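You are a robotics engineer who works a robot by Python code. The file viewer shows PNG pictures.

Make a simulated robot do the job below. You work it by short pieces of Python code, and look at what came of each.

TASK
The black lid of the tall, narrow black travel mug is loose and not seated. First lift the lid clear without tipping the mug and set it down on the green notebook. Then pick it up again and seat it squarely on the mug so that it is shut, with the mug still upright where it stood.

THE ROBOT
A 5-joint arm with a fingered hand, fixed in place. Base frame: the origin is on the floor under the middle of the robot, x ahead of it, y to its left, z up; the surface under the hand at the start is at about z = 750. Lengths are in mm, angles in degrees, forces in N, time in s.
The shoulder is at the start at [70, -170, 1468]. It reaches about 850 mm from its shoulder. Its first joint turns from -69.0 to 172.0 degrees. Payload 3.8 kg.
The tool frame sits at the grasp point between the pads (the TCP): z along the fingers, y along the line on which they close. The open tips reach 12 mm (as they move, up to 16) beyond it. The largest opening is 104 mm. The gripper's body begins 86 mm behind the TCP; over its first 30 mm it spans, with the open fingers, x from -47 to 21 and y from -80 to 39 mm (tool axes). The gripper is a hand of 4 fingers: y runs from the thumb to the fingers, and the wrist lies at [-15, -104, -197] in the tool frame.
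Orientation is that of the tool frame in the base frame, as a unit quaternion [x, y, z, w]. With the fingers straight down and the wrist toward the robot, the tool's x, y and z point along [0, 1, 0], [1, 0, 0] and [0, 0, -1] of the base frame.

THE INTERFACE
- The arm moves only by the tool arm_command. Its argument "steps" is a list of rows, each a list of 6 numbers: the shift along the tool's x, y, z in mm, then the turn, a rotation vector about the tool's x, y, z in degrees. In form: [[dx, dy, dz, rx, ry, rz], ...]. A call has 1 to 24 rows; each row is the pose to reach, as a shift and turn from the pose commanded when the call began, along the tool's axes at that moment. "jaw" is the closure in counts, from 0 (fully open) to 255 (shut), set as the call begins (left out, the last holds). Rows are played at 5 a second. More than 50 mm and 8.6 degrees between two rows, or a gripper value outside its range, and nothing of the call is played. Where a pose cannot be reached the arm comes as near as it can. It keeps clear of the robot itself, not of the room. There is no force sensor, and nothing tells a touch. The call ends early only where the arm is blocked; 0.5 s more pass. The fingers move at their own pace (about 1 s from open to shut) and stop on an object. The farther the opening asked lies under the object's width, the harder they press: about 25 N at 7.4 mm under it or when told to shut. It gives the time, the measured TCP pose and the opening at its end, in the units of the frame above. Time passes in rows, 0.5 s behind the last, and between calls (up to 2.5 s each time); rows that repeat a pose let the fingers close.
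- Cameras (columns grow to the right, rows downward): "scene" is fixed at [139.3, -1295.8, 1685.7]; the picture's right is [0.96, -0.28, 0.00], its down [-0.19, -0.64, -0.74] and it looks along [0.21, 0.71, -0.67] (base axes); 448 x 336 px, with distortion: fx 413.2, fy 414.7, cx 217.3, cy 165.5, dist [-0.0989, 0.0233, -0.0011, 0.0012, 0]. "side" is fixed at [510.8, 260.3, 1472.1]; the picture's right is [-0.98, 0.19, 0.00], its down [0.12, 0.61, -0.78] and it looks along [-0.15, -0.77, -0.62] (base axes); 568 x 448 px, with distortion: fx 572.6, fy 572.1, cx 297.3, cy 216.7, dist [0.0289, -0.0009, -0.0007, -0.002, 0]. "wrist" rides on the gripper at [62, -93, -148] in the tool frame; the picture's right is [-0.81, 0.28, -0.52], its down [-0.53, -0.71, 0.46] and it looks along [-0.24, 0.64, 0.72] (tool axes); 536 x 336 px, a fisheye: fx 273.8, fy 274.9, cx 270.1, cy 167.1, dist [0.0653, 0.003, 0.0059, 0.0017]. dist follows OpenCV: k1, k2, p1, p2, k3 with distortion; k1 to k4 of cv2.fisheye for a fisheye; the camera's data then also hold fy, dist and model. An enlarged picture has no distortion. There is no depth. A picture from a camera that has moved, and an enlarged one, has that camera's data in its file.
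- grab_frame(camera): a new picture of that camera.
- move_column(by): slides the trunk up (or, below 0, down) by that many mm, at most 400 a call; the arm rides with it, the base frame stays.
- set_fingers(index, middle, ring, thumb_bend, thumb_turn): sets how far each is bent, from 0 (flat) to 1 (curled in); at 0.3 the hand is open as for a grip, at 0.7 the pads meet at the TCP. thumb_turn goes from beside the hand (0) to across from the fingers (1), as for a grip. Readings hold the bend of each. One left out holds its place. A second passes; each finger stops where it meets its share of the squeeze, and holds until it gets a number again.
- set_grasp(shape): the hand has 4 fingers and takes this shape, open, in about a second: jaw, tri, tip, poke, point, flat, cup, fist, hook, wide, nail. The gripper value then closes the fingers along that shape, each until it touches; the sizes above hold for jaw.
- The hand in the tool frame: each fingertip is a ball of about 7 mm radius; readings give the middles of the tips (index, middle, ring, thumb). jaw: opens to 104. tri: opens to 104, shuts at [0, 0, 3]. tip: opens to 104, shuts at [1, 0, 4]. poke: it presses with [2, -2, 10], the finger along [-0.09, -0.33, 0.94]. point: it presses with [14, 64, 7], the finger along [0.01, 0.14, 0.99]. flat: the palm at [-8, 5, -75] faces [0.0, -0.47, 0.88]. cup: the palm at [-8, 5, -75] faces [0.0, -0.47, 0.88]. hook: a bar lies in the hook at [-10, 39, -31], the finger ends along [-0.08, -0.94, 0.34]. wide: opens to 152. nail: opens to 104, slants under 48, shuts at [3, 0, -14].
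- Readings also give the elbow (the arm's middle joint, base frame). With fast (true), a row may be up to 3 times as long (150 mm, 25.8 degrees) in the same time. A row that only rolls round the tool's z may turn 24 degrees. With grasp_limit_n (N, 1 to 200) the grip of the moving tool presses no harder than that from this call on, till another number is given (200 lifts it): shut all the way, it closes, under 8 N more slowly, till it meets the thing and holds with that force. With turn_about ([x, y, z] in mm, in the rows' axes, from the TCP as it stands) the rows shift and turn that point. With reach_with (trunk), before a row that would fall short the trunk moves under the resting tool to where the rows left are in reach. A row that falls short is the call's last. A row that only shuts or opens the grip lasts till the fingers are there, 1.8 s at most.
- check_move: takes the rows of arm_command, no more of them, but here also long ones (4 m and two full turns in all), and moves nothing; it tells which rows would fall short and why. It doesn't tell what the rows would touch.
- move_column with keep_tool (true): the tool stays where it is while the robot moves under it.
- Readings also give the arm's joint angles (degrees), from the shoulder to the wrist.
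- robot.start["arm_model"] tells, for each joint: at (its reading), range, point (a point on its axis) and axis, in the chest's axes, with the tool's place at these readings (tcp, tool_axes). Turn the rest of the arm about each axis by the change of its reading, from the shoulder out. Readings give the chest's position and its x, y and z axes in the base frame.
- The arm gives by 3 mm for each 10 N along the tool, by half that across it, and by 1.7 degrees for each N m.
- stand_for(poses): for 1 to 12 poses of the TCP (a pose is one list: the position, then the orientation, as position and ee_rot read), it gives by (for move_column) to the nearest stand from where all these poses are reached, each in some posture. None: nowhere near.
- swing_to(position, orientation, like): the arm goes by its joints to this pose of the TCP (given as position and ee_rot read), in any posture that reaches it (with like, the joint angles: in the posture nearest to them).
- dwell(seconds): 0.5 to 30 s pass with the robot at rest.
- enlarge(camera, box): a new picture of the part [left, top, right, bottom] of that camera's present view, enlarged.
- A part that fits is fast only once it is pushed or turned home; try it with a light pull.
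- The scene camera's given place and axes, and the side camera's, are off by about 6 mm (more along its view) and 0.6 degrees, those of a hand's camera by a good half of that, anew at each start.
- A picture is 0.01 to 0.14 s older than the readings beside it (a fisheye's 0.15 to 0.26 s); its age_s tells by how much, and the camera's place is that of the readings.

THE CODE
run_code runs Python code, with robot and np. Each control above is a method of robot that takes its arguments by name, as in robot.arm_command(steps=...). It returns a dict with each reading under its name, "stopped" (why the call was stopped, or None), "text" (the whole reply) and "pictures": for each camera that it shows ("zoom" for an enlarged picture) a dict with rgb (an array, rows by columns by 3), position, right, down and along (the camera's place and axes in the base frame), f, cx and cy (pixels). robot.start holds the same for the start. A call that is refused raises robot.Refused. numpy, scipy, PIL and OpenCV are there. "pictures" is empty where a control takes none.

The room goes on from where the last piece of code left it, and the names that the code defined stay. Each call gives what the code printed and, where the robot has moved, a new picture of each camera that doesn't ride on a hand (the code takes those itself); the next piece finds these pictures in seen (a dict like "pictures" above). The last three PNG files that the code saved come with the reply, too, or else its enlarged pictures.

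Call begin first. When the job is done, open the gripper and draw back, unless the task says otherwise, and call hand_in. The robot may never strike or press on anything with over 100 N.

Request:
begin()

```text
The code runs in /workdir/runs/start0.
t: 0.0
position: [349.0, -486.1, 1008.3]
ee_rot: [0.707, 0.707, 0.0, 0.0]
opening: 103.3
shape: jaw
bend: [0.3, 0.3, 0.3, 0.3, 0.97]
fingertips: [[5.4, 57.9, 2.7], [-11.7, 58.4, 3.9], [-27.8, 58.2, 0.8], [-0.2, -59.7, 2.0]]
joint angles: [-53.0, 86.6, 0.0, 97.4, 0.0, -7.4, 86.6]
elbow: [72.4, -510.5, 1433.7]
trunk travel left (down, up): [-921.0, 19.0]
chest position: [-0.1, 0.5, 1468.1]
chest axes: [[1.0, 0.0, 0.0], [0.0, 1.0, 0.0003], [0.0, -0.0003, 1.0]]
at 0 s; pictures: scene, side
```

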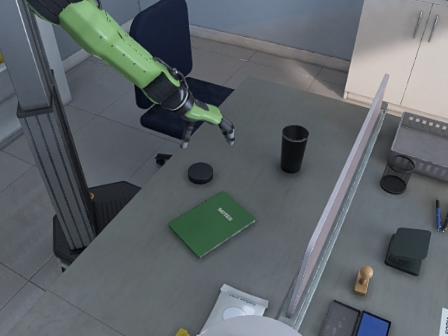

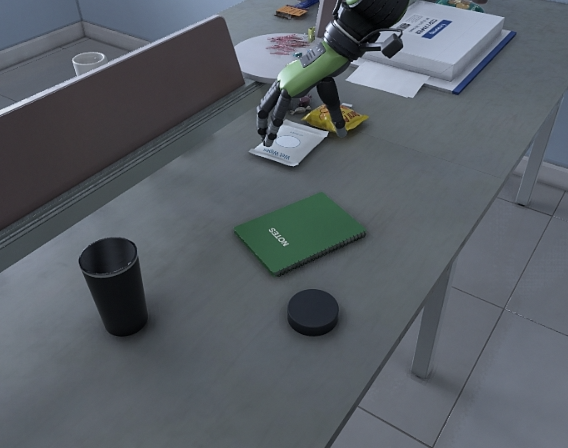

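```python
from PIL import Image
import json
print({k:v for k,v in robot.start.items() if k not in('pictures','text')})
def save(p,name,scale=1):
    im=Image.fromarray(p['rgb'])
    if scale!=1: im=im.resize((int(im.width*scale),int(im.height*scale)),Image.LANCZOS)
    im.save(name)
z1=robot.enlarge(camera='side',box=[55,220,195,350])['pictures']['zoom']
z2=robot.enlarge(camera='side',box=[260,265,365,355])['pictures']['zoom']
z3=robot.enlarge(camera='scene',box=[250,110,335,190])['pictures']['zoom']
save(z1,'a.png');save(z2,'b.png');save(z3,'c.png')
print({k:v for k,v in z1.items() if k!='rgb'}, z1['rgb'].shape)
```

```text
{'stopped': None, 't': 0.0, 'position': [349.0, -486.1, 1008.3], 'ee_rot': [0.707, 0.707, 0.0, 0.0], 'opening': 103.3, 'shape': 'jaw', 'bend': [0.3, 0.3, 0.3, 0.3, 0.97], 'fingertips': [[5.4, 57.9, 2.7], [-11.7, 58.4, 3.9], [-27.8, 58.2, 0.8], [-0.2, -59.7, 2.0]], 'joint angles': [-53.0, 86.6, 0.0, 97.4, 0.0, -7.4, 86.6], 'elbow': [72.4, -510.5, 1433.7], 'trunk travel left (down, up)': [-921.0, 19.0], 'chest position': [-0.1, 0.5, 1468.1], 'chest axes': [[1.0, 0.0, 0.0], [0.0, 1.0, 0.0003], [0.0, -0.0003, 1.0]], 'arm_model': {'at': [-53.0, 86.6, 0.0, 97.37, 0.0, -7.37, 86.6], 'range': [[-66.0, 170.0], [-23.0, 147.0], [0.0, 0.0], [2.0, 144.0], [0.0, 0.0], [-115.0, 115.0], [-172.0, 172.0]], 'point': [[70.0, -100.0, 0.1], [70.0, -169.1, 0.1], [65.1, -270.8, -3.5], [71.7, -508.1, -35.6], [127.3, -525.8, -111.1], [243.5, -501.2, -262.9], [276.6, -501.2, -306.8]], 'axis': [[0.0, -1.0, 0.0003], [-0.6018, 0.0002, 0.7986], [0.0, 0.0, 0.0], [0.7972, -0.0592, 0.6008], [0.0, 0.0, 0.0], [0.7972, -0.0592, 0.6008], [0.6018, -0.0003, -0.7986]], 'slides': [False, False, False, False, False, False, False], 'tcp': [348.0, -486.3, -460.1], 'tool_axes': [[0.0001, 1.0, -0.0004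], [1.0, -0.0001, 0.0], [0.0, -0.0004, -1.0]]}}
{'position': array([ 510.8,  260.3, 1472.1]), 'right': array([-0.981 ,  0.1938,  0.    ]), 'down': array([ 0.121 ,  0.6123, -0.7813]), 'along': array([-0.1514, -0.7665, -0.6242]), 'f': 1971.1, 'cx': 873.2, 'cy': -11.5, 'age_s': 0.047} (447, 568, 3)
at 0 s; pictures: a.png, b.png, c.png
```

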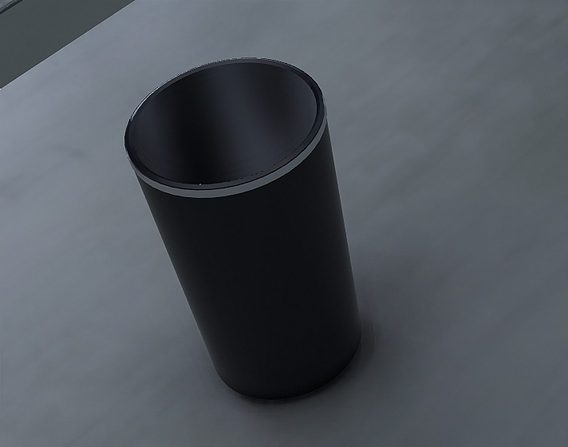

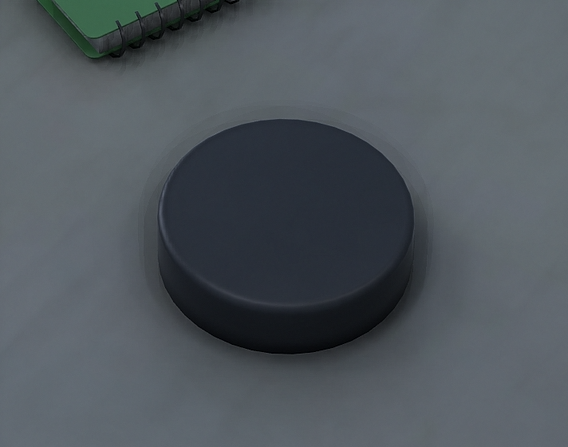

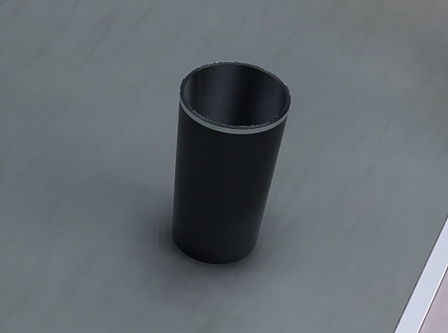

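```python
w=robot.grab_frame(camera='wrist')['pictures']['wrist']
print({k:v for k,v in w.items() if k!='rgb'})
save(w,'a.png',2)
s=robot.grab_frame(camera='scene')['pictures']['scene']
save(s,'b.png',2.5)
print({k:v for k,v in s.items() if k!='rgb'})
s2=robot.grab_frame(camera='side')['pictures']['side']
save(s2,'c.png',2)
print({k:v for k,v in s2.items() if k!='rgb'})
```

```text
{'position': array([ 256.2, -424.9, 1156.9]), 'right': array([ 0.2777, -0.8096,  0.5171]), 'down': array([-0.7126, -0.5346, -0.4543]), 'along': array([ 0.6442, -0.2424, -0.7254]), 'f': 273.8, 'cx': 270.1, 'cy': 167.1, 'fy': 274.9, 'dist': array([0.0653, 0.003 , 0.0059, 0.0017]), 'model': 'fisheye', 'age_s': 0.195}
{'position': array([  139.3, -1295.8,  1685.7]), 'right': array([ 0.9594, -0.2821,  0.    ]), 'down': array([-0.1896, -0.6448, -0.7405]), 'along': array([ 0.2089,  0.7104, -0.6721]), 'f': 413.2, 'cx': 217.3, 'cy': 165.5, 'fy': 414.7, 'dist': array([-0.0989,  0.0233, -0.0011,  0.0012,  0.    ]), 'model': 'radial', 'age_s': 0.016}
{'position': array([ 510.8,  260.3, 1472.1]), 'right': array([-0.981 ,  0.1938,  0.    ]), 'down': array([ 0.121 ,  0.6123, -0.7813]), 'along': array([-0.1514, -0.7665, -0.6242]), 'f': 572.6, 'cx': 297.3, 'cy': 216.7, 'fy': 572.1, 'dist': array([ 0.0289, -0.0009, -0.0007, -0.002 ,  0.    ]), 'model': 'radial', 'age_s': 0.047}
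at 0 s; pictures: a.png, b.png, c.png
```

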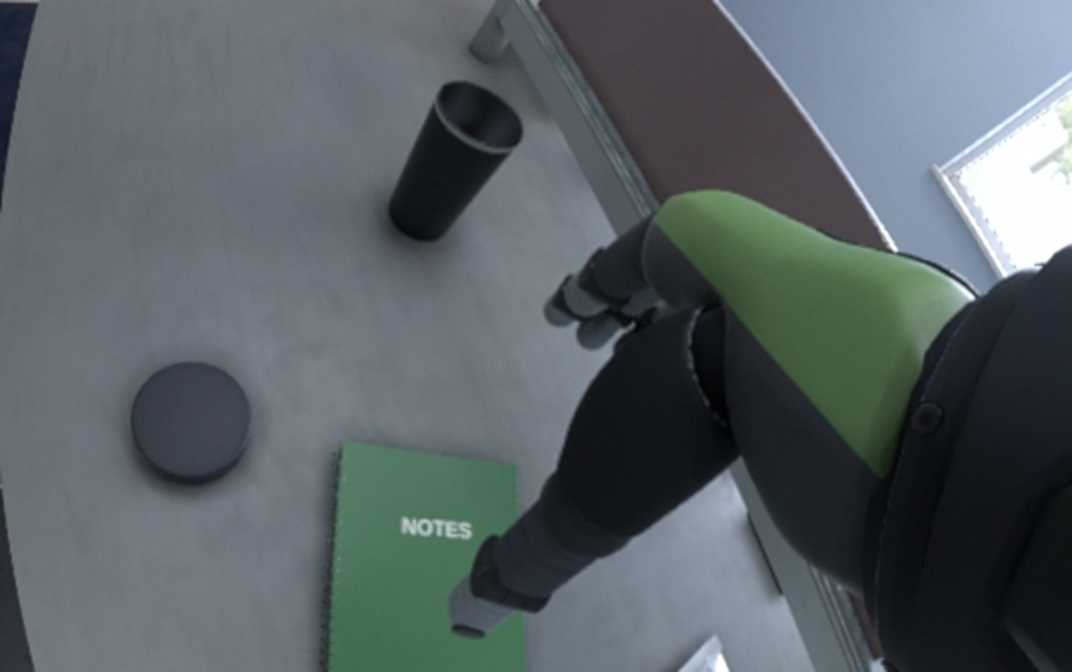

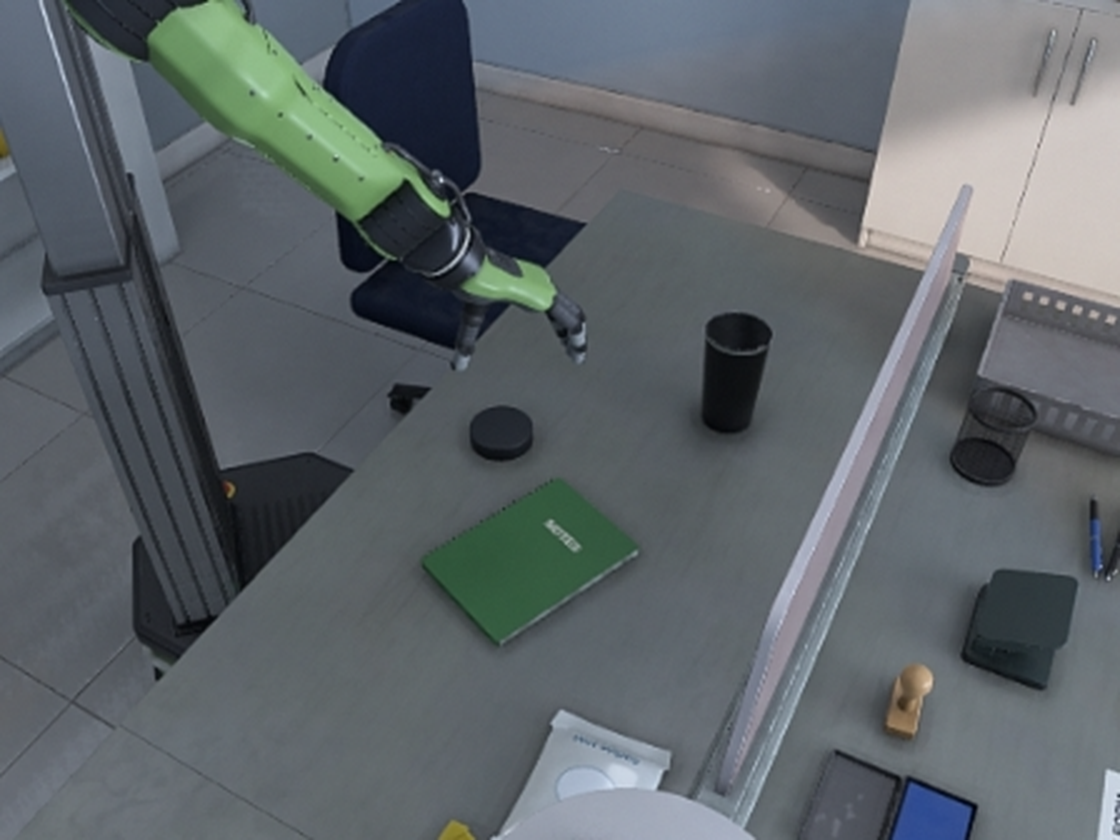

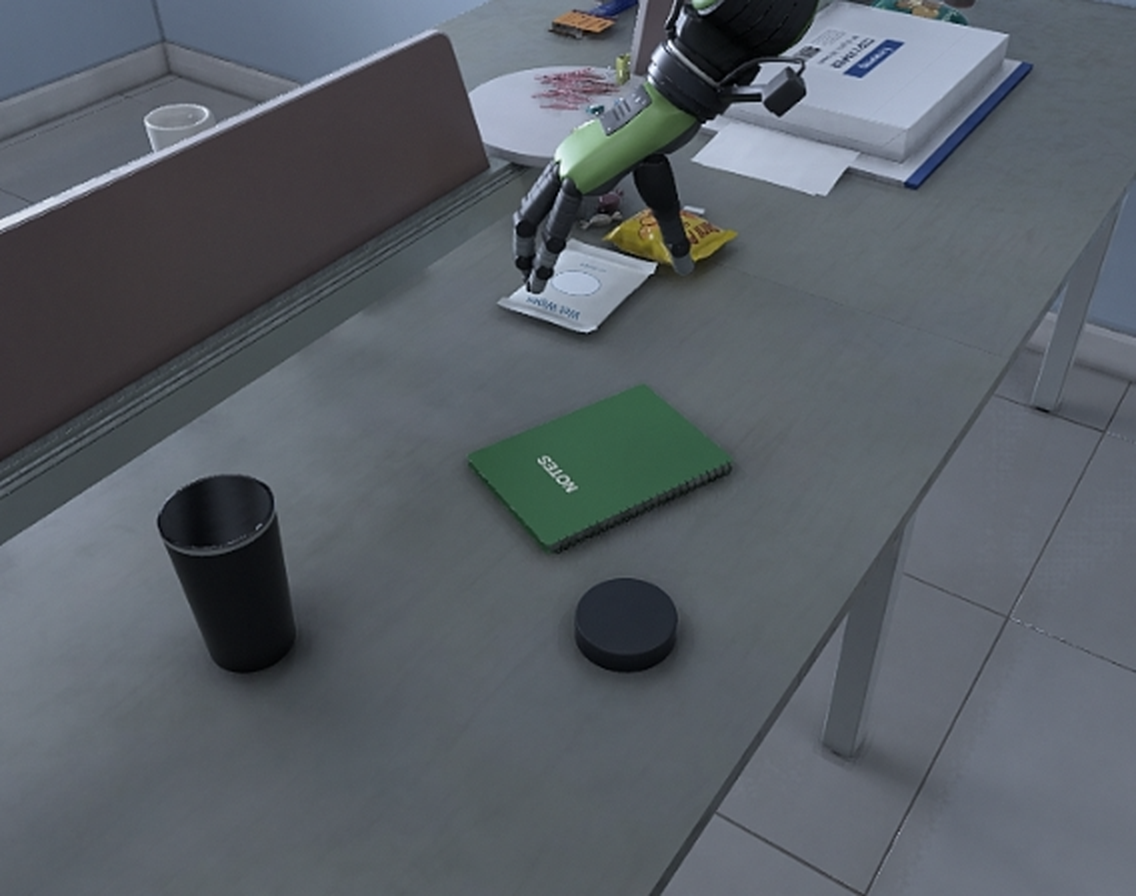

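```python
import cv2
from scipy.spatial.transform import Rotation as Rot
from scipy.optimize import least_squares
def camR(p):
    R=np.array([p['right'],p['down'],p['along']],float)
    u,_,vt=np.linalg.svd(R); return u@vt
def Kof(p): return np.array([[p['f'],0,p['cx']],[0,p.get('fy',p['f']),p['cy']],[0,0,1.]])
def proj(p,X):
    X=np.atleast_2d(np.array(X,float)); c=(X-np.array(p['position']))@camR(p).T
    m=p.get('model')
    if m=='fisheye':
        uv,_=cv2.fisheye.projectPoints(c.reshape(-1,1,3),np.zeros(3),np.zeros(3),Kof(p),np.array(p['dist'],float))
    else:
        uv,_=cv2.projectPoints(c.reshape(-1,1,3),np.zeros(3),np.zeros(3),Kof(p),np.array(p['dist'],float) if m else np.zeros(5))
    return uv.reshape(-1,2)
def ray(p,uv):
    uv=np.atleast_2d(np.array(uv,float)).reshape(-1,1,2); m=p.get('model')
    if m=='fisheye': n=cv2.fisheye.undistortPoints(uv,Kof(p),np.array(p['dist'],float))
    else: n=cv2.undistortPoints(uv,Kof(p),np.array(p['dist'],float) if m else np.zeros(5))
    n=n.reshape(-1,2); d=np.c_[n,np.ones(len(n))]@camR(p)
    return d/np.linalg.norm(d,axis=1,keepdims=True)
def onz(p,uv,z):
    d=ray(p,uv); o=np.array(p['position']); return o+d*((z-o[2])/d[:,2:3])
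def tri(obs):
    A=np.zeros((3,3));b=np.zeros(3);L=[]
    for p,uv in obs:
        d=ray(p,uv)[0];o=np.array(p['position']);M=np.eye(3)-np.outer(d,d);A+=M;b+=M@o;L.append((M,o))
    X=np.linalg.solve(A,b); return X.round(1),[round(float(np.linalg.norm(M@(X-o))),1) for M,o in L]
w0,sc0,sd0=w,s,s2
print('mug rim',tri([(w0,(478/2,117/2)),(sc0,(738/2.5,332/2.5)),(sd0,(216/2,513/2))]))
print('lid top',tri([(w0,(191/2,419/2)),(sc0,(501/2.5,428/2.5)),(sd0,(626/2,616/2))]))
print('nb c1',tri([(w0,(344/2,443/2)),(sc0,(559/2.5,478/2.5)),(sd0,(551/2,547/2))]))
print('nb c2',tri([(w0,(516/2,465/2)),(sc0,(638/2.5,549/2.5)),(sd0,(468/2,457/2))]))
print('nb c3',tri([(sc0,(499/2.5,641/2.5)),(sd0,(645/2,384/2))]))
print('nb c4',tri([(sc0,(422/2.5,562/2.5)),(sd0,(731/2,462/2))]))
```

```text
mug rim (array([ 656.4, -393.8,  901.5]), [7.8, 2.0, 7.1])
lid top (array([ 361.1, -348.6,  781.3]), [4.2, 1.4, 4.0])
nb c1 (array([ 407.9, -446.8,  772.5]), [4.1, 1.7, 3.1])
nb c2 (array([ 464.5, -580.3,  771.8]), [4.9, 2.1, 5.1])
nb c3 (array([ 275.8, -663.9,  776.5]), [0.4, 0.4])
nb c4 (array([ 221. , -531.8,  771.7]), [1.2, 1.2])
at 0 s; pictures: none, as the robot has not moved
```

```python
AM=robot.start['arm_model']
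idx=[0,1,3,5,6]
def fk(q,h):
    # q 7 angles, h chest height
    T=np.eye(4)
    for i in idx:
        a=np.array(AM['axis'][i]);a/=np.linalg.norm(a);p=np.array(AM['point'][i])
        R=Rot.from_rotvec(a*np.radians(q[i]-AM['at'][i])).as_matrix()
        M=np.eye(4);M[:3,:3]=R;M[:3,3]=p-R@p;T=T@M
    P=T[:3,:3]@np.array(AM['tcp'])+T[:3,3]+np.array([0,0,h])
    return P,T[:3,:3]@np.array(AM['tool_axes']).T
R0=np.array([[0,1,0],[1,0,0],[0,0,-1.]]).T
def Ryaw(y): return Rot.from_euler('z',y,degrees=True).as_matrix()@R0
lo=np.array([AM['range'][i][0] for i in idx]+[547]);hi=np.array([AM['range'][i][1] for i in idx]+[1487])
def ik(P,R,x0=None):
    if x0 is None: x0=np.array([AM['at'][i] for i in idx]+[1440.])
    def f(x):
        q=np.zeros(7);q[idx]=x[:5];p,r=fk(q,x[5])
        return np.r_[p-P,Rot.from_matrix(r@R.T).as_rotvec()*300]
    r=least_squares(f,x0,bounds=(lo,hi));return r.x.round(1),round(float(np.linalg.norm(r.fun)),1)
for name,P in [('start',[349,-486,1008]),('lid',[361,-349,770]),('lidup',[361,-349,900]),('nb',[342,-555,785]),('mug',[656,-394,905]),('mugup',[656,-394,980])]:
    print(name)
    for y in [-60,-45,-30,-15,0,15,30,45,60]:
        print('  ',y,*ik(np.array(P,float),Ryaw(y)))
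```

```text
start
   -60 [ -22.6   46.2  106.7  -71.3   83.9 1487. ] 30.5
   -45 [ -66.   103.9  111.1  -46.3  143.  1454.7] 12.9
   -30 [ -58.4   94.7  108.3  -35.9  119.7 1455.3] 0.0
   -15 [ -53.5   87.3  103.   -22.    99.4 1464.8] 0.0
   0 [ -53.    86.8   97.4   -7.4   86.8 1467.3] 0.0
   15 [ -54.    89.5   92.2    6.8   77.4 1460.9] 0.0
   30 [ -55.7   93.7   87.2   20.3   69.2 1448.1] 0.0
   45 [ -57.8   98.7   82.5   33.    61.1 1431.7] 0.0
   60 [ -60.4  104.2   77.9   44.6   52.6 1414.6] 0.0
lid
   -60 [ -10.9   35.6  133.4 -106.9   71.9 1148.3] 0.0
   -45 [ -19.9   35.1  124.6  -82.4   63.9 1218.5] 0.0
   -30 [ -66.   121.1  132.3  -61.8  147.1 1166.4] 8.5
   -15 [ -56.7  106.8  131.3  -50.6  119.1 1158.3] 0.0
   0 [ -53.    97.5  126.1  -36.1   97.5 1172.2] 0.0
   15 [ -53.    96.3  120.2  -21.1   84.3 1183.4] 0.0
   30 [ -54.    99.1  114.7   -6.9   74.8 1186.2] 0.0
   45 [ -55.3  103.8  109.7    6.4   66.7 1182.2] 0.0
   60 [ -56.9  109.4  105.1   18.5   58.8 1174.3] 0.0
lidup
   -60 [ -10.9   35.6  133.4 -106.9   71.9 1278.3] 0.0
   -45 [ -19.9   35.1  124.6  -82.4   63.9 1348.5] 0.0
   -30 [ -66.   121.1  132.3  -61.8  147.1 1296.4] 8.5
   -15 [ -56.7  106.8  131.3  -50.6  119.1 1288.3] 0.0
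   0 [ -53.    97.5  126.1  -36.1   97.5 1302.2] 0.0
   15 [ -53.    96.3  120.2  -21.1   84.3 1313.4] 0.0
   30 [ -54.    99.1  114.7   -6.9   74.8 1316.2] 0.0
   45 [ -55.3  103.8  109.7    6.4   66.7 1312.2] 0.0
   60 [ -56.9  109.4  105.1   18.5   58.8 1304.3] 0.0
nb
   -60 [ -66.    98.   101.5  -41.9  149.6 1242. ] 39.5
   -45 [ -66.   100.6   98.1  -33.5  139.9 1243.6] 4.8
   -30 [ -57.1   90.6   94.6  -22.1  115.4 1244. ] 0.0
   -15 [ -53.4   86.3   89.    -8.    98.4 1247.1] 0.0
   0 [ -53.    86.8   83.4    6.6   86.8 1241.2] 0.0
   15 [ -54.    89.7   78.    21.    77.6 1226.6] 0.0
   30 [ -55.7   93.8   72.7   34.8   69.2 1205.9] 0.0
   45 [ -57.9   98.5   67.5   48.    60.9 1181.6] 0.0
   60 [ -60.8  103.7   62.2   60.2   52.  1157.3] 0.0
mug
   -60 [ -63.4  137.4   88.2  -19.8  172.  1236.5] 175.0
   -45 [ -66.   143.6   81.2  -11.2  172.  1233.5] 113.4
   -30 [ -66.   147.    77.2   -4.5  172.  1221.2] 56.6
   -15 [ -61.3  147.    76.9    1.8  159.7 1186.5] 25.3
   0 [ -52.   147.    73.6   17.   147.1 1100.9] 5.3
   15 [-41.4 147.   65.4  38.9 135.9 978.5] 13.8
   30 [-37.6 147.   63.4  48.3 124.3 942.6] 44.0
   45 [-36.8 146.5  63.8  54.2 111.  945.1] 73.7
   60 [-37.8 145.5  64.2  59.7  96.3 963.2] 97.9
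mugup
   -60 [ -63.4  137.4   88.2  -19.8  172.  1311.5] 175.0
   -45 [ -66.   143.6   81.2  -11.2  172.  1308.5] 113.4
   -30 [ -66.   147.    77.2   -4.5  172.  1296.2] 56.6
   -15 [ -61.3  147.    76.9    1.8  159.7 1261.5] 25.3
   0 [ -52.   147.    73.6   17.   147.1 1175.9] 5.3
   15 [ -41.4  147.    65.4   38.9  135.9 1053.5] 13.8
   30 [ -37.6  147.    63.4   48.3  124.3 1017.6] 44.0
   45 [ -36.8  146.5   63.8   54.2  111.  1020.1] 73.7
   60 [ -37.8  145.5   64.2   59.7   96.3 1038.2] 97.9
at 0 s; pictures: none, as the robot has not moved
```

```python
rng=np.random.default_rng(0)
def iks(P,R,n=14):
    out=[]
    for k in range(n):
        x0=lo+(hi-lo)*rng.uniform(0.05,0.95,6)
        x,e=ik(np.array(P,float),R,x0)
        if e<1 and not any(np.abs(x-o).max()<2 for o in out): out.append(x)
    return out
np.set_printoptions(suppress=True,linewidth=160)
def quat(R): return Rot.from_matrix(R).as_quat().tolist()
for y in range(-120,121,15):
    P=[656,-394,905]
    print(y,[o.tolist() for o in iks(P,Ryaw(y),10)], robot.stand_for(poses=[P+quat(Ryaw(y))])['text'][:150])
```

```text
-120 [] by: None
-105 [] by: None
-90 [] by: None
-75 [] by: None
-60 [] by: None
-45 [] by: None
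-30 [[75.9, 23.3, 68.6, -109.0, 9.2, 932.7], [43.3, 17.8, 25.4, -35.1, 21.7, 1438.2]] by: None
-15 [[102.7, 21.6, 39.9, -104.9, -7.7, 800.5]] by: None
0 [] by: None
15 [] by: None
30 [] by: None
45 [] by: None
60 [] by: None
75 [] by: None
90 [] by: None
105 [] by: None
120 [] by: None
at 0 s; pictures: scene, side
```

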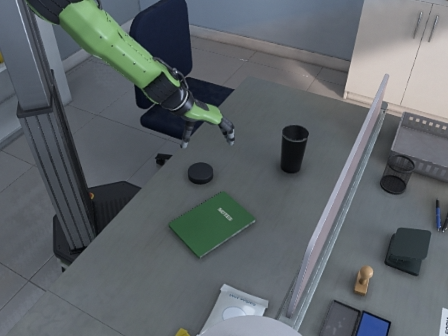

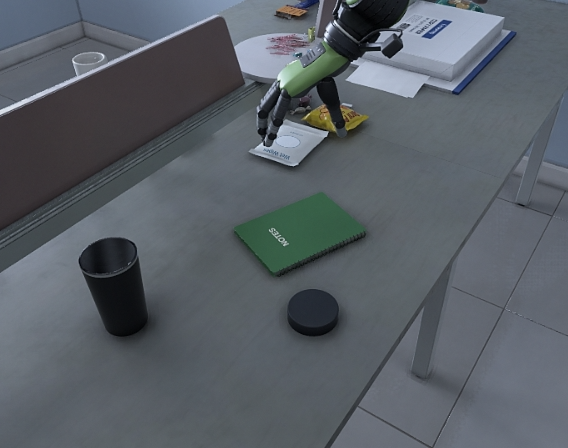

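```python
import time
t=time.time()
for y in list(range(-50,-8,3))+[0,3,6,9]:
    P=[656,-394,905]
    print(y,[o.tolist() for o in iks(P,Ryaw(y),12)], robot.stand_for(poses=[P+quat(Ryaw(y))])['text'][:150])
print(time.time()-t)
print(robot.stand_for(poses=[[361,-349,770]+quat(Ryaw(0))]))
print(robot.stand_for(poses=[[361,-349,770]+quat(Ryaw(30))]))
```

```text
-50 [] by: None
-47 [] by: None
-44 [] by: None
-41 [] by: None
-38 [[39.8, 22.0, 70.9, -79.3, 28.6, 1245.7], [55.2, 23.7, 77.5, -100.2, 22.4, 1080.3]] by: -300.0
-35 [[64.8, 23.7, 75.0, -105.8, 16.6, 1006.8]] by: -100.0
-32 [[38.2, 18.7, 42.3, -47.6, 24.7, 1403.1], [71.8, 23.5, 71.4, -108.2, 12.0, 959.0]] by: -500.0
-29 [[77.9, 23.1, 67.2, -109.3, 7.9, 920.7], [48.4, 17.5, 13.2, -27.5, 19.4, 1447.0]] by: None
-26 [[83.6, 22.8, 62.4, -109.5, 4.2, 888.1]] by: None
-23 [[88.9, 22.4, 57.1, -109.1, 0.7, 859.6]] by: -600.0
-20 [] by: None
-17 [[99.3, 21.8, 44.6, -106.4, -5.7, 812.9]] by: None
-14 [[104.4, 21.6, 37.4, -104.1, -8.7, 795.0]] by: None
-11 [[109.4, 21.4, 29.3, -101.0, -11.6, 781.6]] by: None
0 [] by: None
3 [] by: None
6 [] by: None
9 [] by: None
24.588669300079346
{'stopped': None, 'text': 'by: None', 'by': None, 'pictures': {}}
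{'stopped': None, 'text': 'by: None', 'by': None, 'pictures': {}}
at 0 s; pictures: scene, side
```

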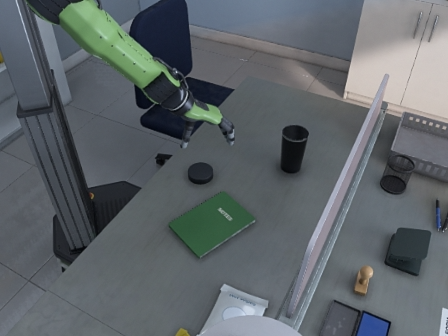

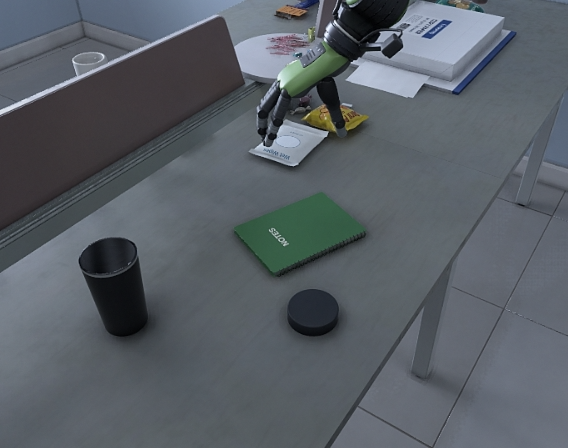

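```python
def ikh(P,h,x0,Rt=np.eye(3)):
    # fixed chest height, free yaw ; x0=[q1,q2,q4,q6,q7,yaw]
    l=np.r_[lo[:5],-200];u=np.r_[hi[:5],200]
    def f(x):
        q=np.zeros(7);q[idx]=x[:5];p,r=fk(q,h)
        return np.r_[p-P,Rot.from_matrix(r@(Ryaw(x[5])@Rt).T).as_rotvec()*300]
    r=least_squares(f,np.clip(x0,l+1e-3,u-1e-3),bounds=(l,u));return r.x.round(1),round(float(np.linalg.norm(r.fun)),1)
def ikhs(P,h,n=10,Rt=np.eye(3)):
    out=[]
    for k in range(n):
        x0=np.r_[(lo+(hi-lo)*rng.uniform(0.1,0.9,6))[:5],rng.uniform(-90,60)]
        x,e=ikh(np.array(P,float),h,x0,Rt)
        if e<1 and not any(np.abs(x-o).max()<2 for o in out): out.append(x)
    return out
for name,P in [('lid',[361,-349,770]),('nb',[342,-555,785]),('mug',[656,-394,905])]:
    print(name)
    for h in range(1100,1461,45):
        print('  ',h,[o.tolist() for o in ikhs(P,h,9)])
```

```text
lid
   1100 []
   1145 [[-10.3, 35.6, 133.7, -108.0, 72.1, -60.7]]
   1190 [[-17.0, 35.6, 128.7, -92.2, 67.7, -51.1]]
   1235 [[-21.1, 34.4, 122.0, -77.0, 61.3, -41.8]]
   1280 [[-22.4, 31.8, 113.8, -64.1, 54.1, -34.5]]
   1325 [[-21.7, 28.4, 104.6, -53.1, 47.3, -29.6]]
   1370 [[-19.5, 25.0, 94.2, -43.3, 41.4, -26.3], [17.0, 15.4, 57.4, -109.4, 155.1, -164.2]]
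   1415 [[-16.2, 21.8, 82.4, -33.8, 36.3, -24.1]]
   1460 [[-11.4, 19.0, 68.3, -23.8, 32.0, -22.7]]
nb
   1100 []
   1145 [[-62.9, 106.7, 59.2, 66.6, 46.4, 68.6]]
   1190 [[-57.1, 96.9, 69.2, 43.7, 63.7, 39.9]]
   1235 []
   1280 []
   1325 []
   1370 [[-2.9, 36.9, 69.3, -69.6, 95.2, -94.4], [15.8, 33.0, 47.1, -86.1, 119.5, -135.3]]
   1415 [[-6.1, 35.9, 61.0, -42.9, 75.6, -67.8]]
   1460 [[0.6, 32.4, 42.4, -24.3, 63.1, -57.9]]
mug
   1100 [[52.9, 23.6, 77.6, -98.3, 23.7, -38.5]]
   1145 [[48.1, 23.3, 77.0, -93.3, 26.0, -39.0]]
   1190 [[43.9, 22.8, 75.1, -87.6, 27.7, -38.9]]
   1235 [[40.5, 22.2, 71.9, -81.0, 28.5, -38.2]]
   1280 [[38.0, 21.4, 67.2, -73.7, 28.6, -37.0]]
   1325 [[36.6, 20.5, 60.7, -65.4, 27.9, -35.4]]
   1370 [[36.7, 19.5, 51.6, -55.9, 26.4, -33.6]]
   1415 [[39.3, 18.4, 37.9, -44.1, 23.9, -31.4]]
   1460 []
at 0 s; pictures: none, as the robot has not moved
```

```python
for P in ([361,-349,950],[380,-400,1000],[400,-420,980]):
    x,e=ikh(np.array(P,float),1468,np.array([-15,25,100,-50,45,-30.]));print(P,x,e)
P=np.array([400,-420,980.]);x,e=ikh(P,1468,np.array([-15,25,100,-50,45,-30.]))
q1=np.zeros(7);q1[idx]=x[:5];q0=np.array(AM['at'])
for s_ in np.linspace(0,1,8):
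    p,r=fk(q0+(q1-q0)*s_,1468);print(p.round(),r[:,2].round(2))
def rows_to(Pc,Rc,P,R):
    return list(Rc.T@(np.array(P)-Pc))+list(Rot.from_matrix(Rc.T@R).as_rotvec(degrees=True))
print(robot.check_move(steps=[rows_to(np.array(robot.start['position']),R0,P,Ryaw(x[5]))])['text'])
```

```text
[361, -349, 950] [-22.4  31.2 112.2 -62.   52.8 -33.5] 0.0
[380, -400, 1000] [-14.1  36.3 113.7 -83.7  72.6 -58.4] 0.0
[400, -420, 980] [-10.2  35.2 105.3 -78.8  70.6 -59. ] 0.0
[ 348. -486. 1008.] [ 0. -0. -1.]
[ 361. -507. 1009.] [ 0.08 -0.07 -0.99]
[ 369. -519. 1008.] [ 0.12 -0.13 -0.98]
[ 373. -523. 1004.] [ 0.13 -0.16 -0.98]
[ 377. -515.  997.] [ 0.11 -0.17 -0.98]
[ 382. -495.  989.] [ 0.08 -0.14 -0.99]
[ 390. -463.  982.] [ 0.04 -0.09 -1.  ]
[ 400. -420.  980.] [ 0.  0. -1.]
would fall short: row 1 (row 1: the arm can't take that pose from this posture; short by 85.0 mm and 57.0 degrees; another posture of the arm reaches the last pose; with reach_with the robot looks for a place from which the rows are in reach)
fingertips at the last pose, as now bent (base frame): [[434.0, -467.0, 976.0], [420.0, -477.0, 975.0], [405.0, -485.0, 979.0], [369.0, -370.0, 977.0]]
at 0 s; pictures: scene, side
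```

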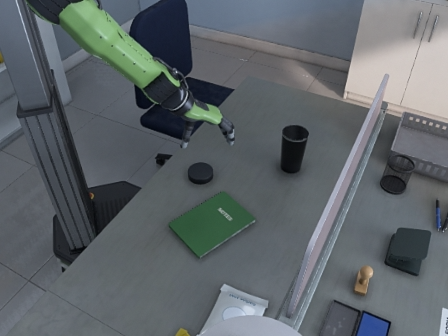

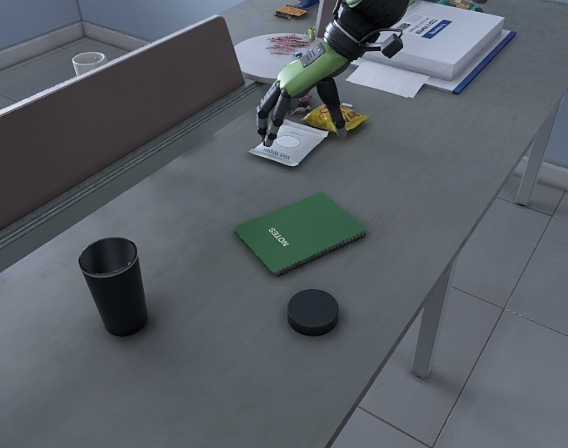

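```python
last=robot.start
def zoom_at(cam,X,half,base=None):
    b=base if base is not None else robot.grab_frame(camera=cam)['pictures'][cam]
    uv=proj(b,X)[0]; H,W=b['rgb'].shape[:2]
    hw=half*W/H
    l=int(np.clip(uv[0]-hw,0,W-2*hw)); t=int(np.clip(uv[1]-half,0,H-2*half))
    return robot.enlarge(camera=cam,box=[l,t,int(l+2*hw),int(t+2*half)])['pictures']['zoom']
LID=np.array([361,-349,775.]);MUG=np.array([656,-394,900.]);NB=np.array([342,-556,770.])
views=[]
def wrist_set(tag):
    b=robot.grab_frame(camera='wrist')['pictures']['wrist']
    d={'tag':tag,'P':np.array(last['position']),'q':np.array(last['ee_rot']),'full':b}
    for n,X,size in [('lid',LID,65),('mug',MUG-[0,0,40],110),('nb',NB,140)]:
        uv=proj(b,X)[0]
        if 0<uv[0]<536 and 0<uv[1]<336:
            half=np.clip(size*275/np.linalg.norm(X-b['position']),28,130)
            d[n]=zoom_at('wrist',X,half,b)
    views.append(d);return d
d=wrist_set('start')
ref={}
ref['side_mug']=zoom_at('side',MUG,38,sd0);ref['scene_mug']=zoom_at('scene',MUG,28,sc0)
ref['side_mugall']=zoom_at('side',MUG-[0,0,70],65,sd0);ref['scene_mugall']=zoom_at('scene',MUG-[0,0,70],36,sc0)
ref['side_lid']=zoom_at('side',LID,38,sd0);ref['scene_lid']=zoom_at('scene',LID,28,sc0)
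ref['side_nb']=zoom_at('side',NB,62,sd0);ref['scene_nb']=zoom_at('scene',NB,45,sc0)
def tile(ps,name,cols=2,scale=1):
    ims=[p['rgb'] if isinstance(p,dict) else p for p in ps]
    H=max(i.shape[0] for i in ims);W=max(i.shape[1] for i in ims);rows=(len(ims)+cols-1)//cols
    o=np.zeros((rows*H,cols*W,3),np.uint8)
    for k,i in enumerate(ims): o[k//cols*H:k//cols*H+i.shape[0],k%cols*W:k%cols*W+i.shape[1]]=i
    save({'rgb':o},name,scale)
tile([d[k] for k in('full','lid','mug','nb')],'a.png')
tile([ref[k] for k in('side_mug','scene_mug','side_lid','scene_lid')],'b.png')
print({k:v for k,v in d['lid'].items() if k!='rgb'})
```

```text
{'position': array([ 256.2, -424.9, 1156.9]), 'right': array([ 0.2777, -0.8096,  0.5171]), 'down': array([-0.7126, -0.5346, -0.4543]), 'along': array([ 0.6442, -0.2424, -0.7254]), 'f': 691.5, 'cx': 800.8, 'cy': 126.3, 'age_s': 0.195}
at 0 s; pictures: a.png, b.png
```

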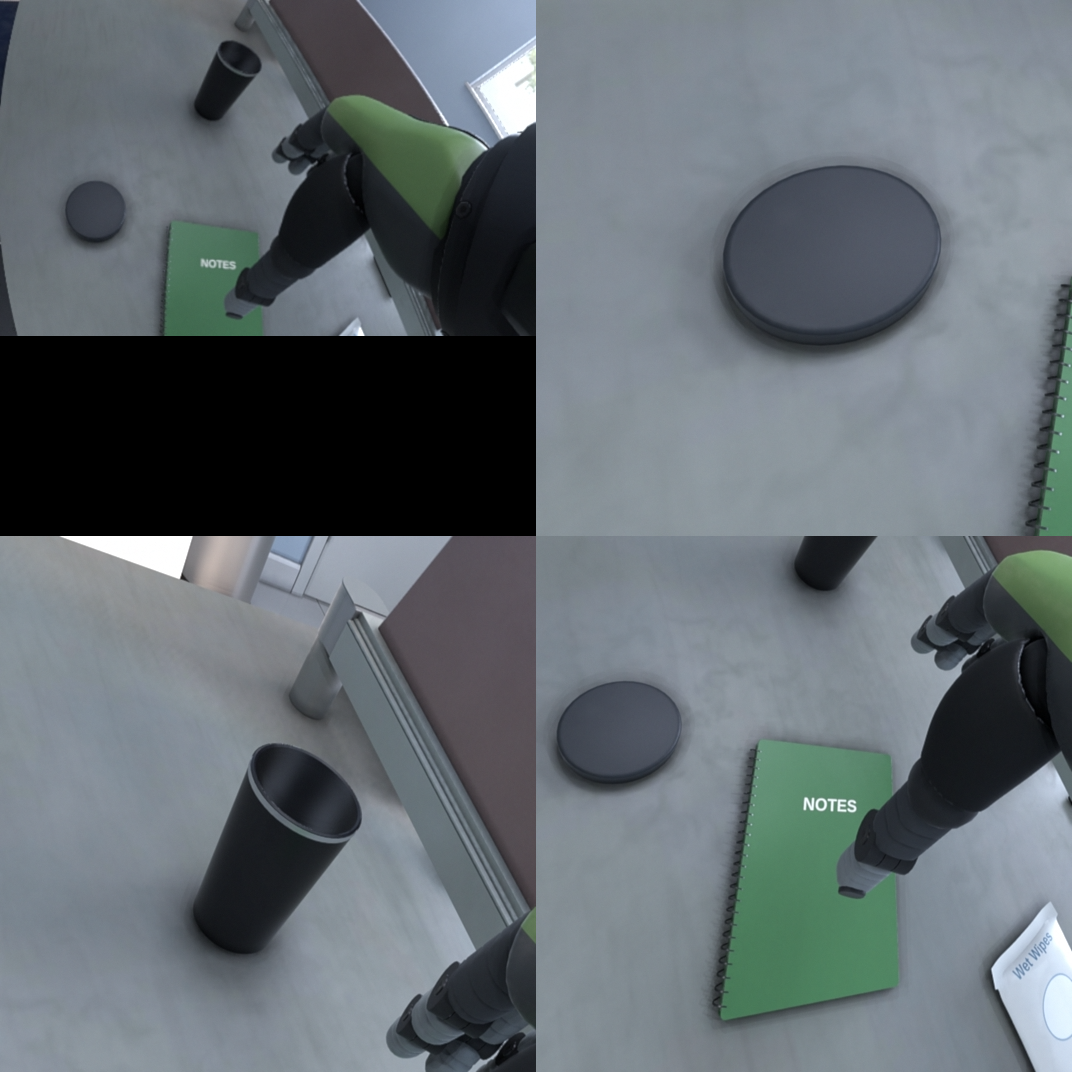

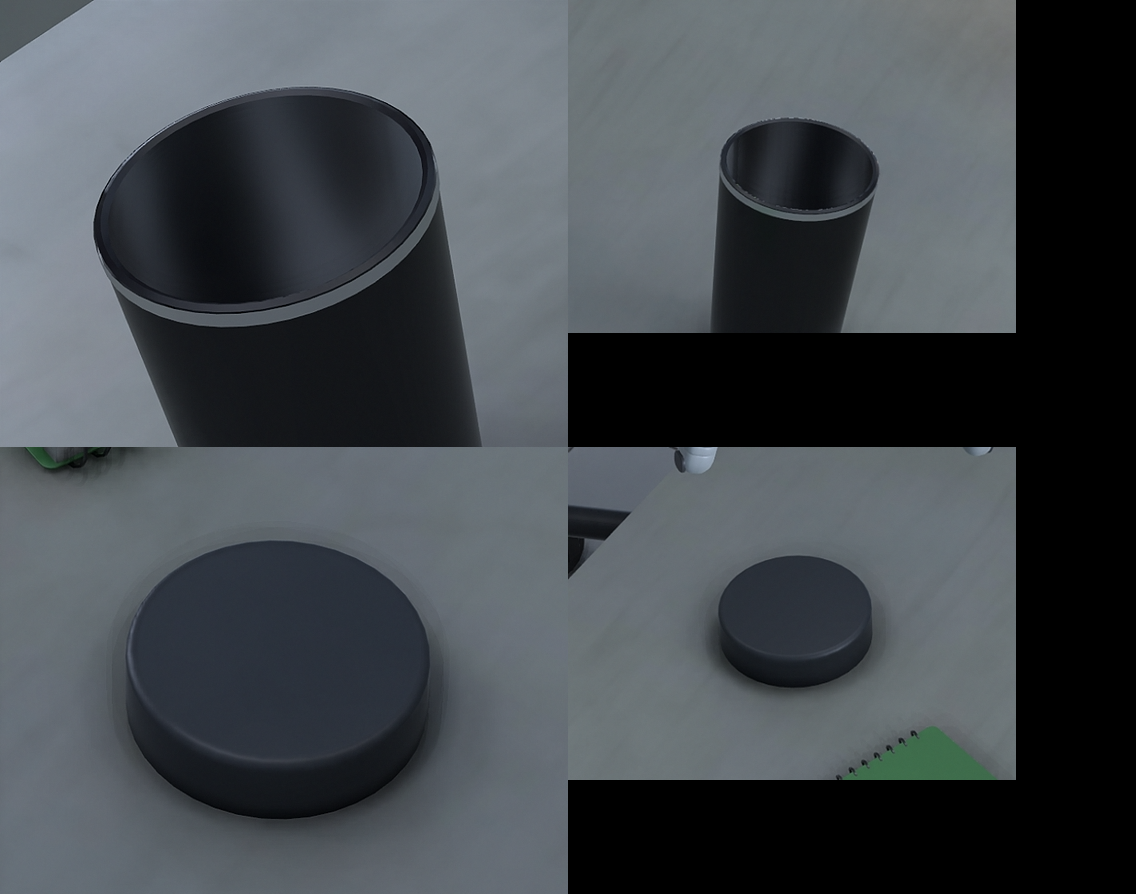

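```python
def show(r):
    global last; last=r
    R=Rot.from_quat(r['ee_rot']).as_matrix()
    yaw=np.degrees(np.arctan2(R[1,1],R[0,1]))
    print('t',r['t'],'stop',r['stopped'],'P',r['position'],'yaw %.1f'%yaw,'z',R[:,2].round(3),'open',r['opening'],'q',r['joint angles'],'h',r['chest position'][2])
    return r
r=show(robot.swing_to(position=P.tolist(),orientation=quat(Ryaw(x[5])),like=q1.tolist()))
print(r['text'])
d=wrist_set('v1')
tile([d[k] for k in('full','lid','mug','nb') if k in d],'a.png')
```

```text
t 2.5 stop None P [399.2, -420.0, 980.4] yaw -58.9 z [-0.002 -0.001 -1.   ] open 103.3 q [-10.3, 35.2, 0.0, 105.4, 0.0, -78.8, 70.3] h 1468.8
t: 2.5
position: [399.2, -420.0, 980.4]
ee_rot: [0.963, 0.268, -0.001, 0.0]
opening: 103.3
shape: jaw
bend: [0.3, 0.3, 0.3, 0.3, 0.97]
fingertips: [[5.4, 57.9, 2.7], [-11.7, 58.4, 3.9], [-27.8, 58.2, 0.8], [-0.2, -59.7, 2.0]]
joint angles: [-10.3, 35.2, 0.0, 105.4, 0.0, -78.8, 70.3]
elbow: [49.7, -366.1, 1191.4]
trunk travel left (down, up): [-921.0, 19.0]
chest position: [-0.0, -1.1, 1468.8]
chest axes: [[1.0, 0.0, 0.0001], [0.0, 1.0, 0.0003], [-0.0001, -0.0003, 1.0]]
at 3 s; pictures: scene, side, a.png
```

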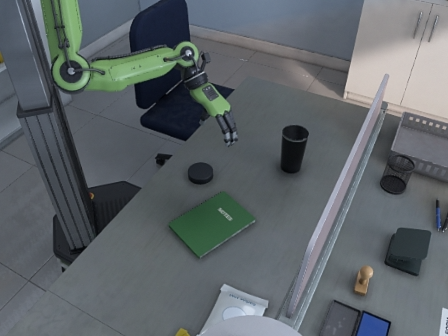

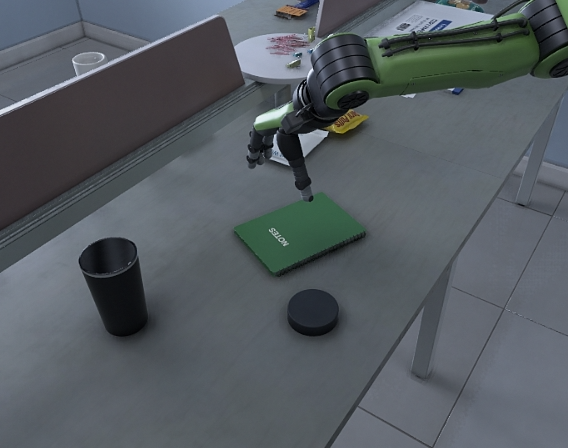

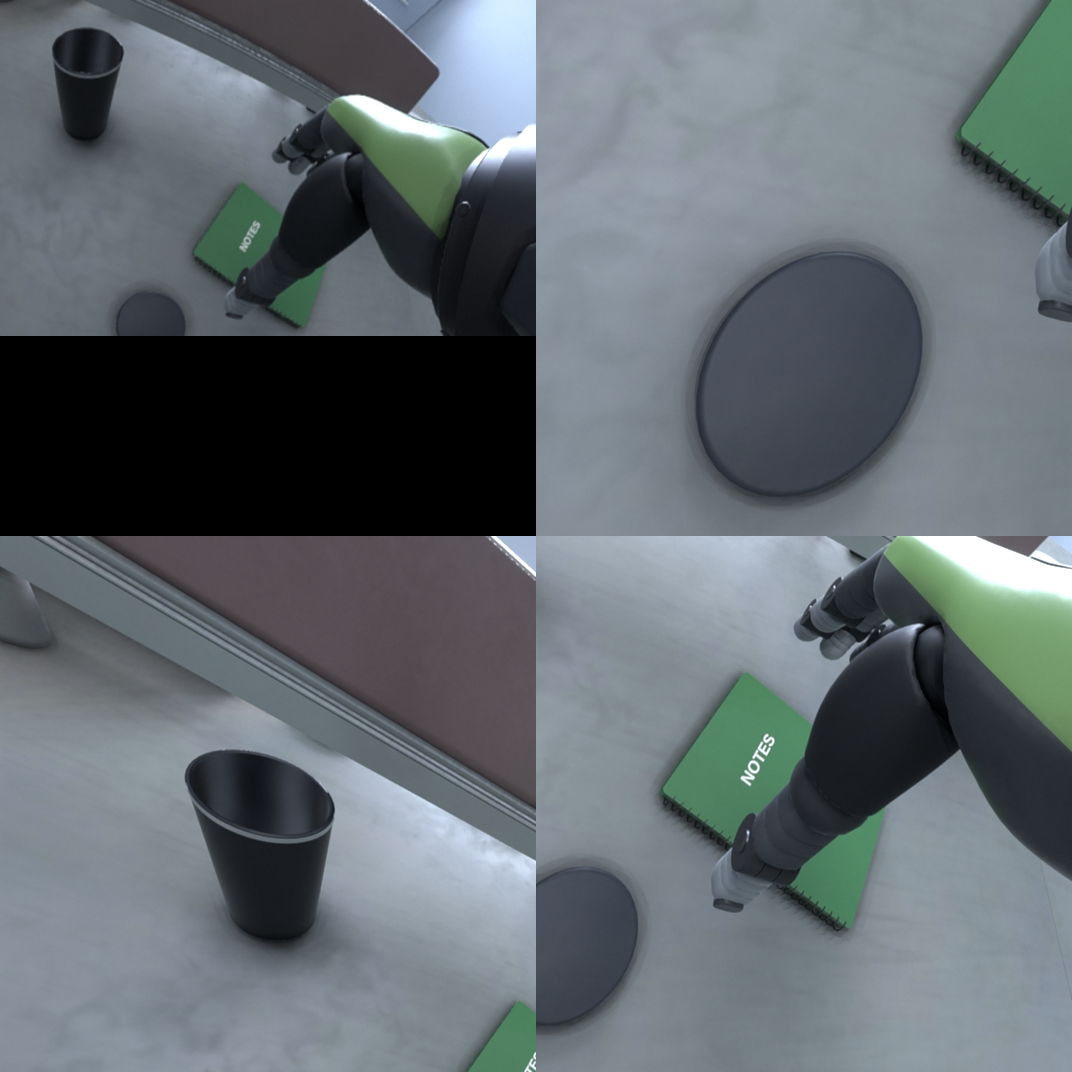

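```python
print('divider top corner',tri([(sc0,(770/2.5,630/2.5)),(sd0,(440/2,35/2))]))
print('base rail on desk',onz(sd0,[(0,272),(200,152)],755).round(),onz(sc0,[(383,110),(283,315)],755).round())
print('top edge z=1000',onz(sd0,[(0,114),(215,17)],1000).round(),onz(sc0,[(386,75),(309,252)],1000).round())
Pc=P.copy();Rc=Ryaw(x[5]);xc=x.copy()
def plan(Pt,h=None,step=25,Rt=np.eye(3)):
    h=last['chest position'][2] if h is None else h
    Pt=np.array(Pt,float)
    n=max(1,int(np.ceil(np.linalg.norm(Pt-Pc)/step)))
    while True:
        xs=[];xx=np.r_[np.array(last['joint angles'])[idx],xc[5]];ok=True;prev=xc[5]
        for k in range(1,n+1):
            p=Pc+(Pt-Pc)*k/n
            xx,e=ikh(p,h,xx,Rt)
            if e>1: raise Exception(f'unreachable {p} {xx} {e}')
            if abs(xx[5]-prev)>6: ok=False
            prev=xx[5];xs.append((p,xx))
        if ok or n>=24: return xs
        n+=1
def goto(Pt,step=25,Rt=np.eye(3),**kw):
    global Pc,Rc,xc
    xs=plan(Pt,step=step,Rt=Rt)
    rows=[rows_to(Pc,Rc,p,Ryaw(xx[5])@Rt) for p,xx in xs]
    r=show(robot.arm_command(steps=[[float(v) for v in rr] for rr in rows],**kw))
    Pc=xs[-1][0].copy();xc=xs[-1][1].copy();Rc=Ryaw(xc[5])@Rt
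    print('   err',(np.array(r['position'])-Pc).round(1),Rot.from_matrix(Rot.from_quat(r['ee_rot']).as_matrix()@Rc.T).as_rotvec(degrees=True).round(2))
    return r
r=goto([361,-349,930]);print(r['text'][:300])
d=wrist_set('v2')
r=goto([361,-349,860])
d2=wrist_set('v3')
tile([d[k] for k in('full','lid','mug','nb') if k in d],'a.png')
tile([d2[k] for k in('full','lid','mug','nb') if k in d2],'b.png')
```

```text
divider top corner (array([ 433.8, -907.9, 1058.9]), [5.4, 5.4])
base rail on desk [[ 884. -568.  755.]
 [ 512. -902.  755.]] [[1158. -183.  755.]
 [ 430. -873.  755.]]
top edge z=1000 [[  832.  -687.  1000.]
 [  439. -1086.  1000.]] [[1018. -301. 1000.]
 [ 457. -872. 1000.]]
t 4.1 stop None P [360.9, -348.9, 930.3] yaw -31.2 z [-0.002 -0.001 -1.   ] open 103.3 q [-22.1, 29.6, 0.0, 108.0, 0.0, -57.2, 49.5] h 1468.8
   err [-0.1  0.1  0.3] [-0.06  0.1  -0.08]
t: 4.1
position: [360.9, -348.9, 930.3]
ee_rot: [0.871, 0.491, -0.001, 0.0]
opening: 103.3
shape: jaw
bend: [0.3, 0.3, 0.3, 0.3, 0.97]
fingertips: [[5.4, 57.9, 2.7], [-11.7, 58.4, 3.9], [-27.8, 58.2, 0.8], [-0.2, -59.7, 2.0]]
joint angles: [-22.1, 29.6, 0.0, 108.0, 0.0, -57.2, 49.5]
elbow: [-12.7, -
t 5.2 stop None P [361.3, -348.5, 860.5] yaw -26.0 z [-0.004  0.002 -1.   ] open 103.3 q [-19.0, 24.3, 0.0, 92.3, 0.0, -41.8, 40.4] h 1468.8
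   err [0.3 0.5 0.5] [ 0.13  0.22 -0.19]
at 5 s; pictures: scene, side, a.png, b.png
```

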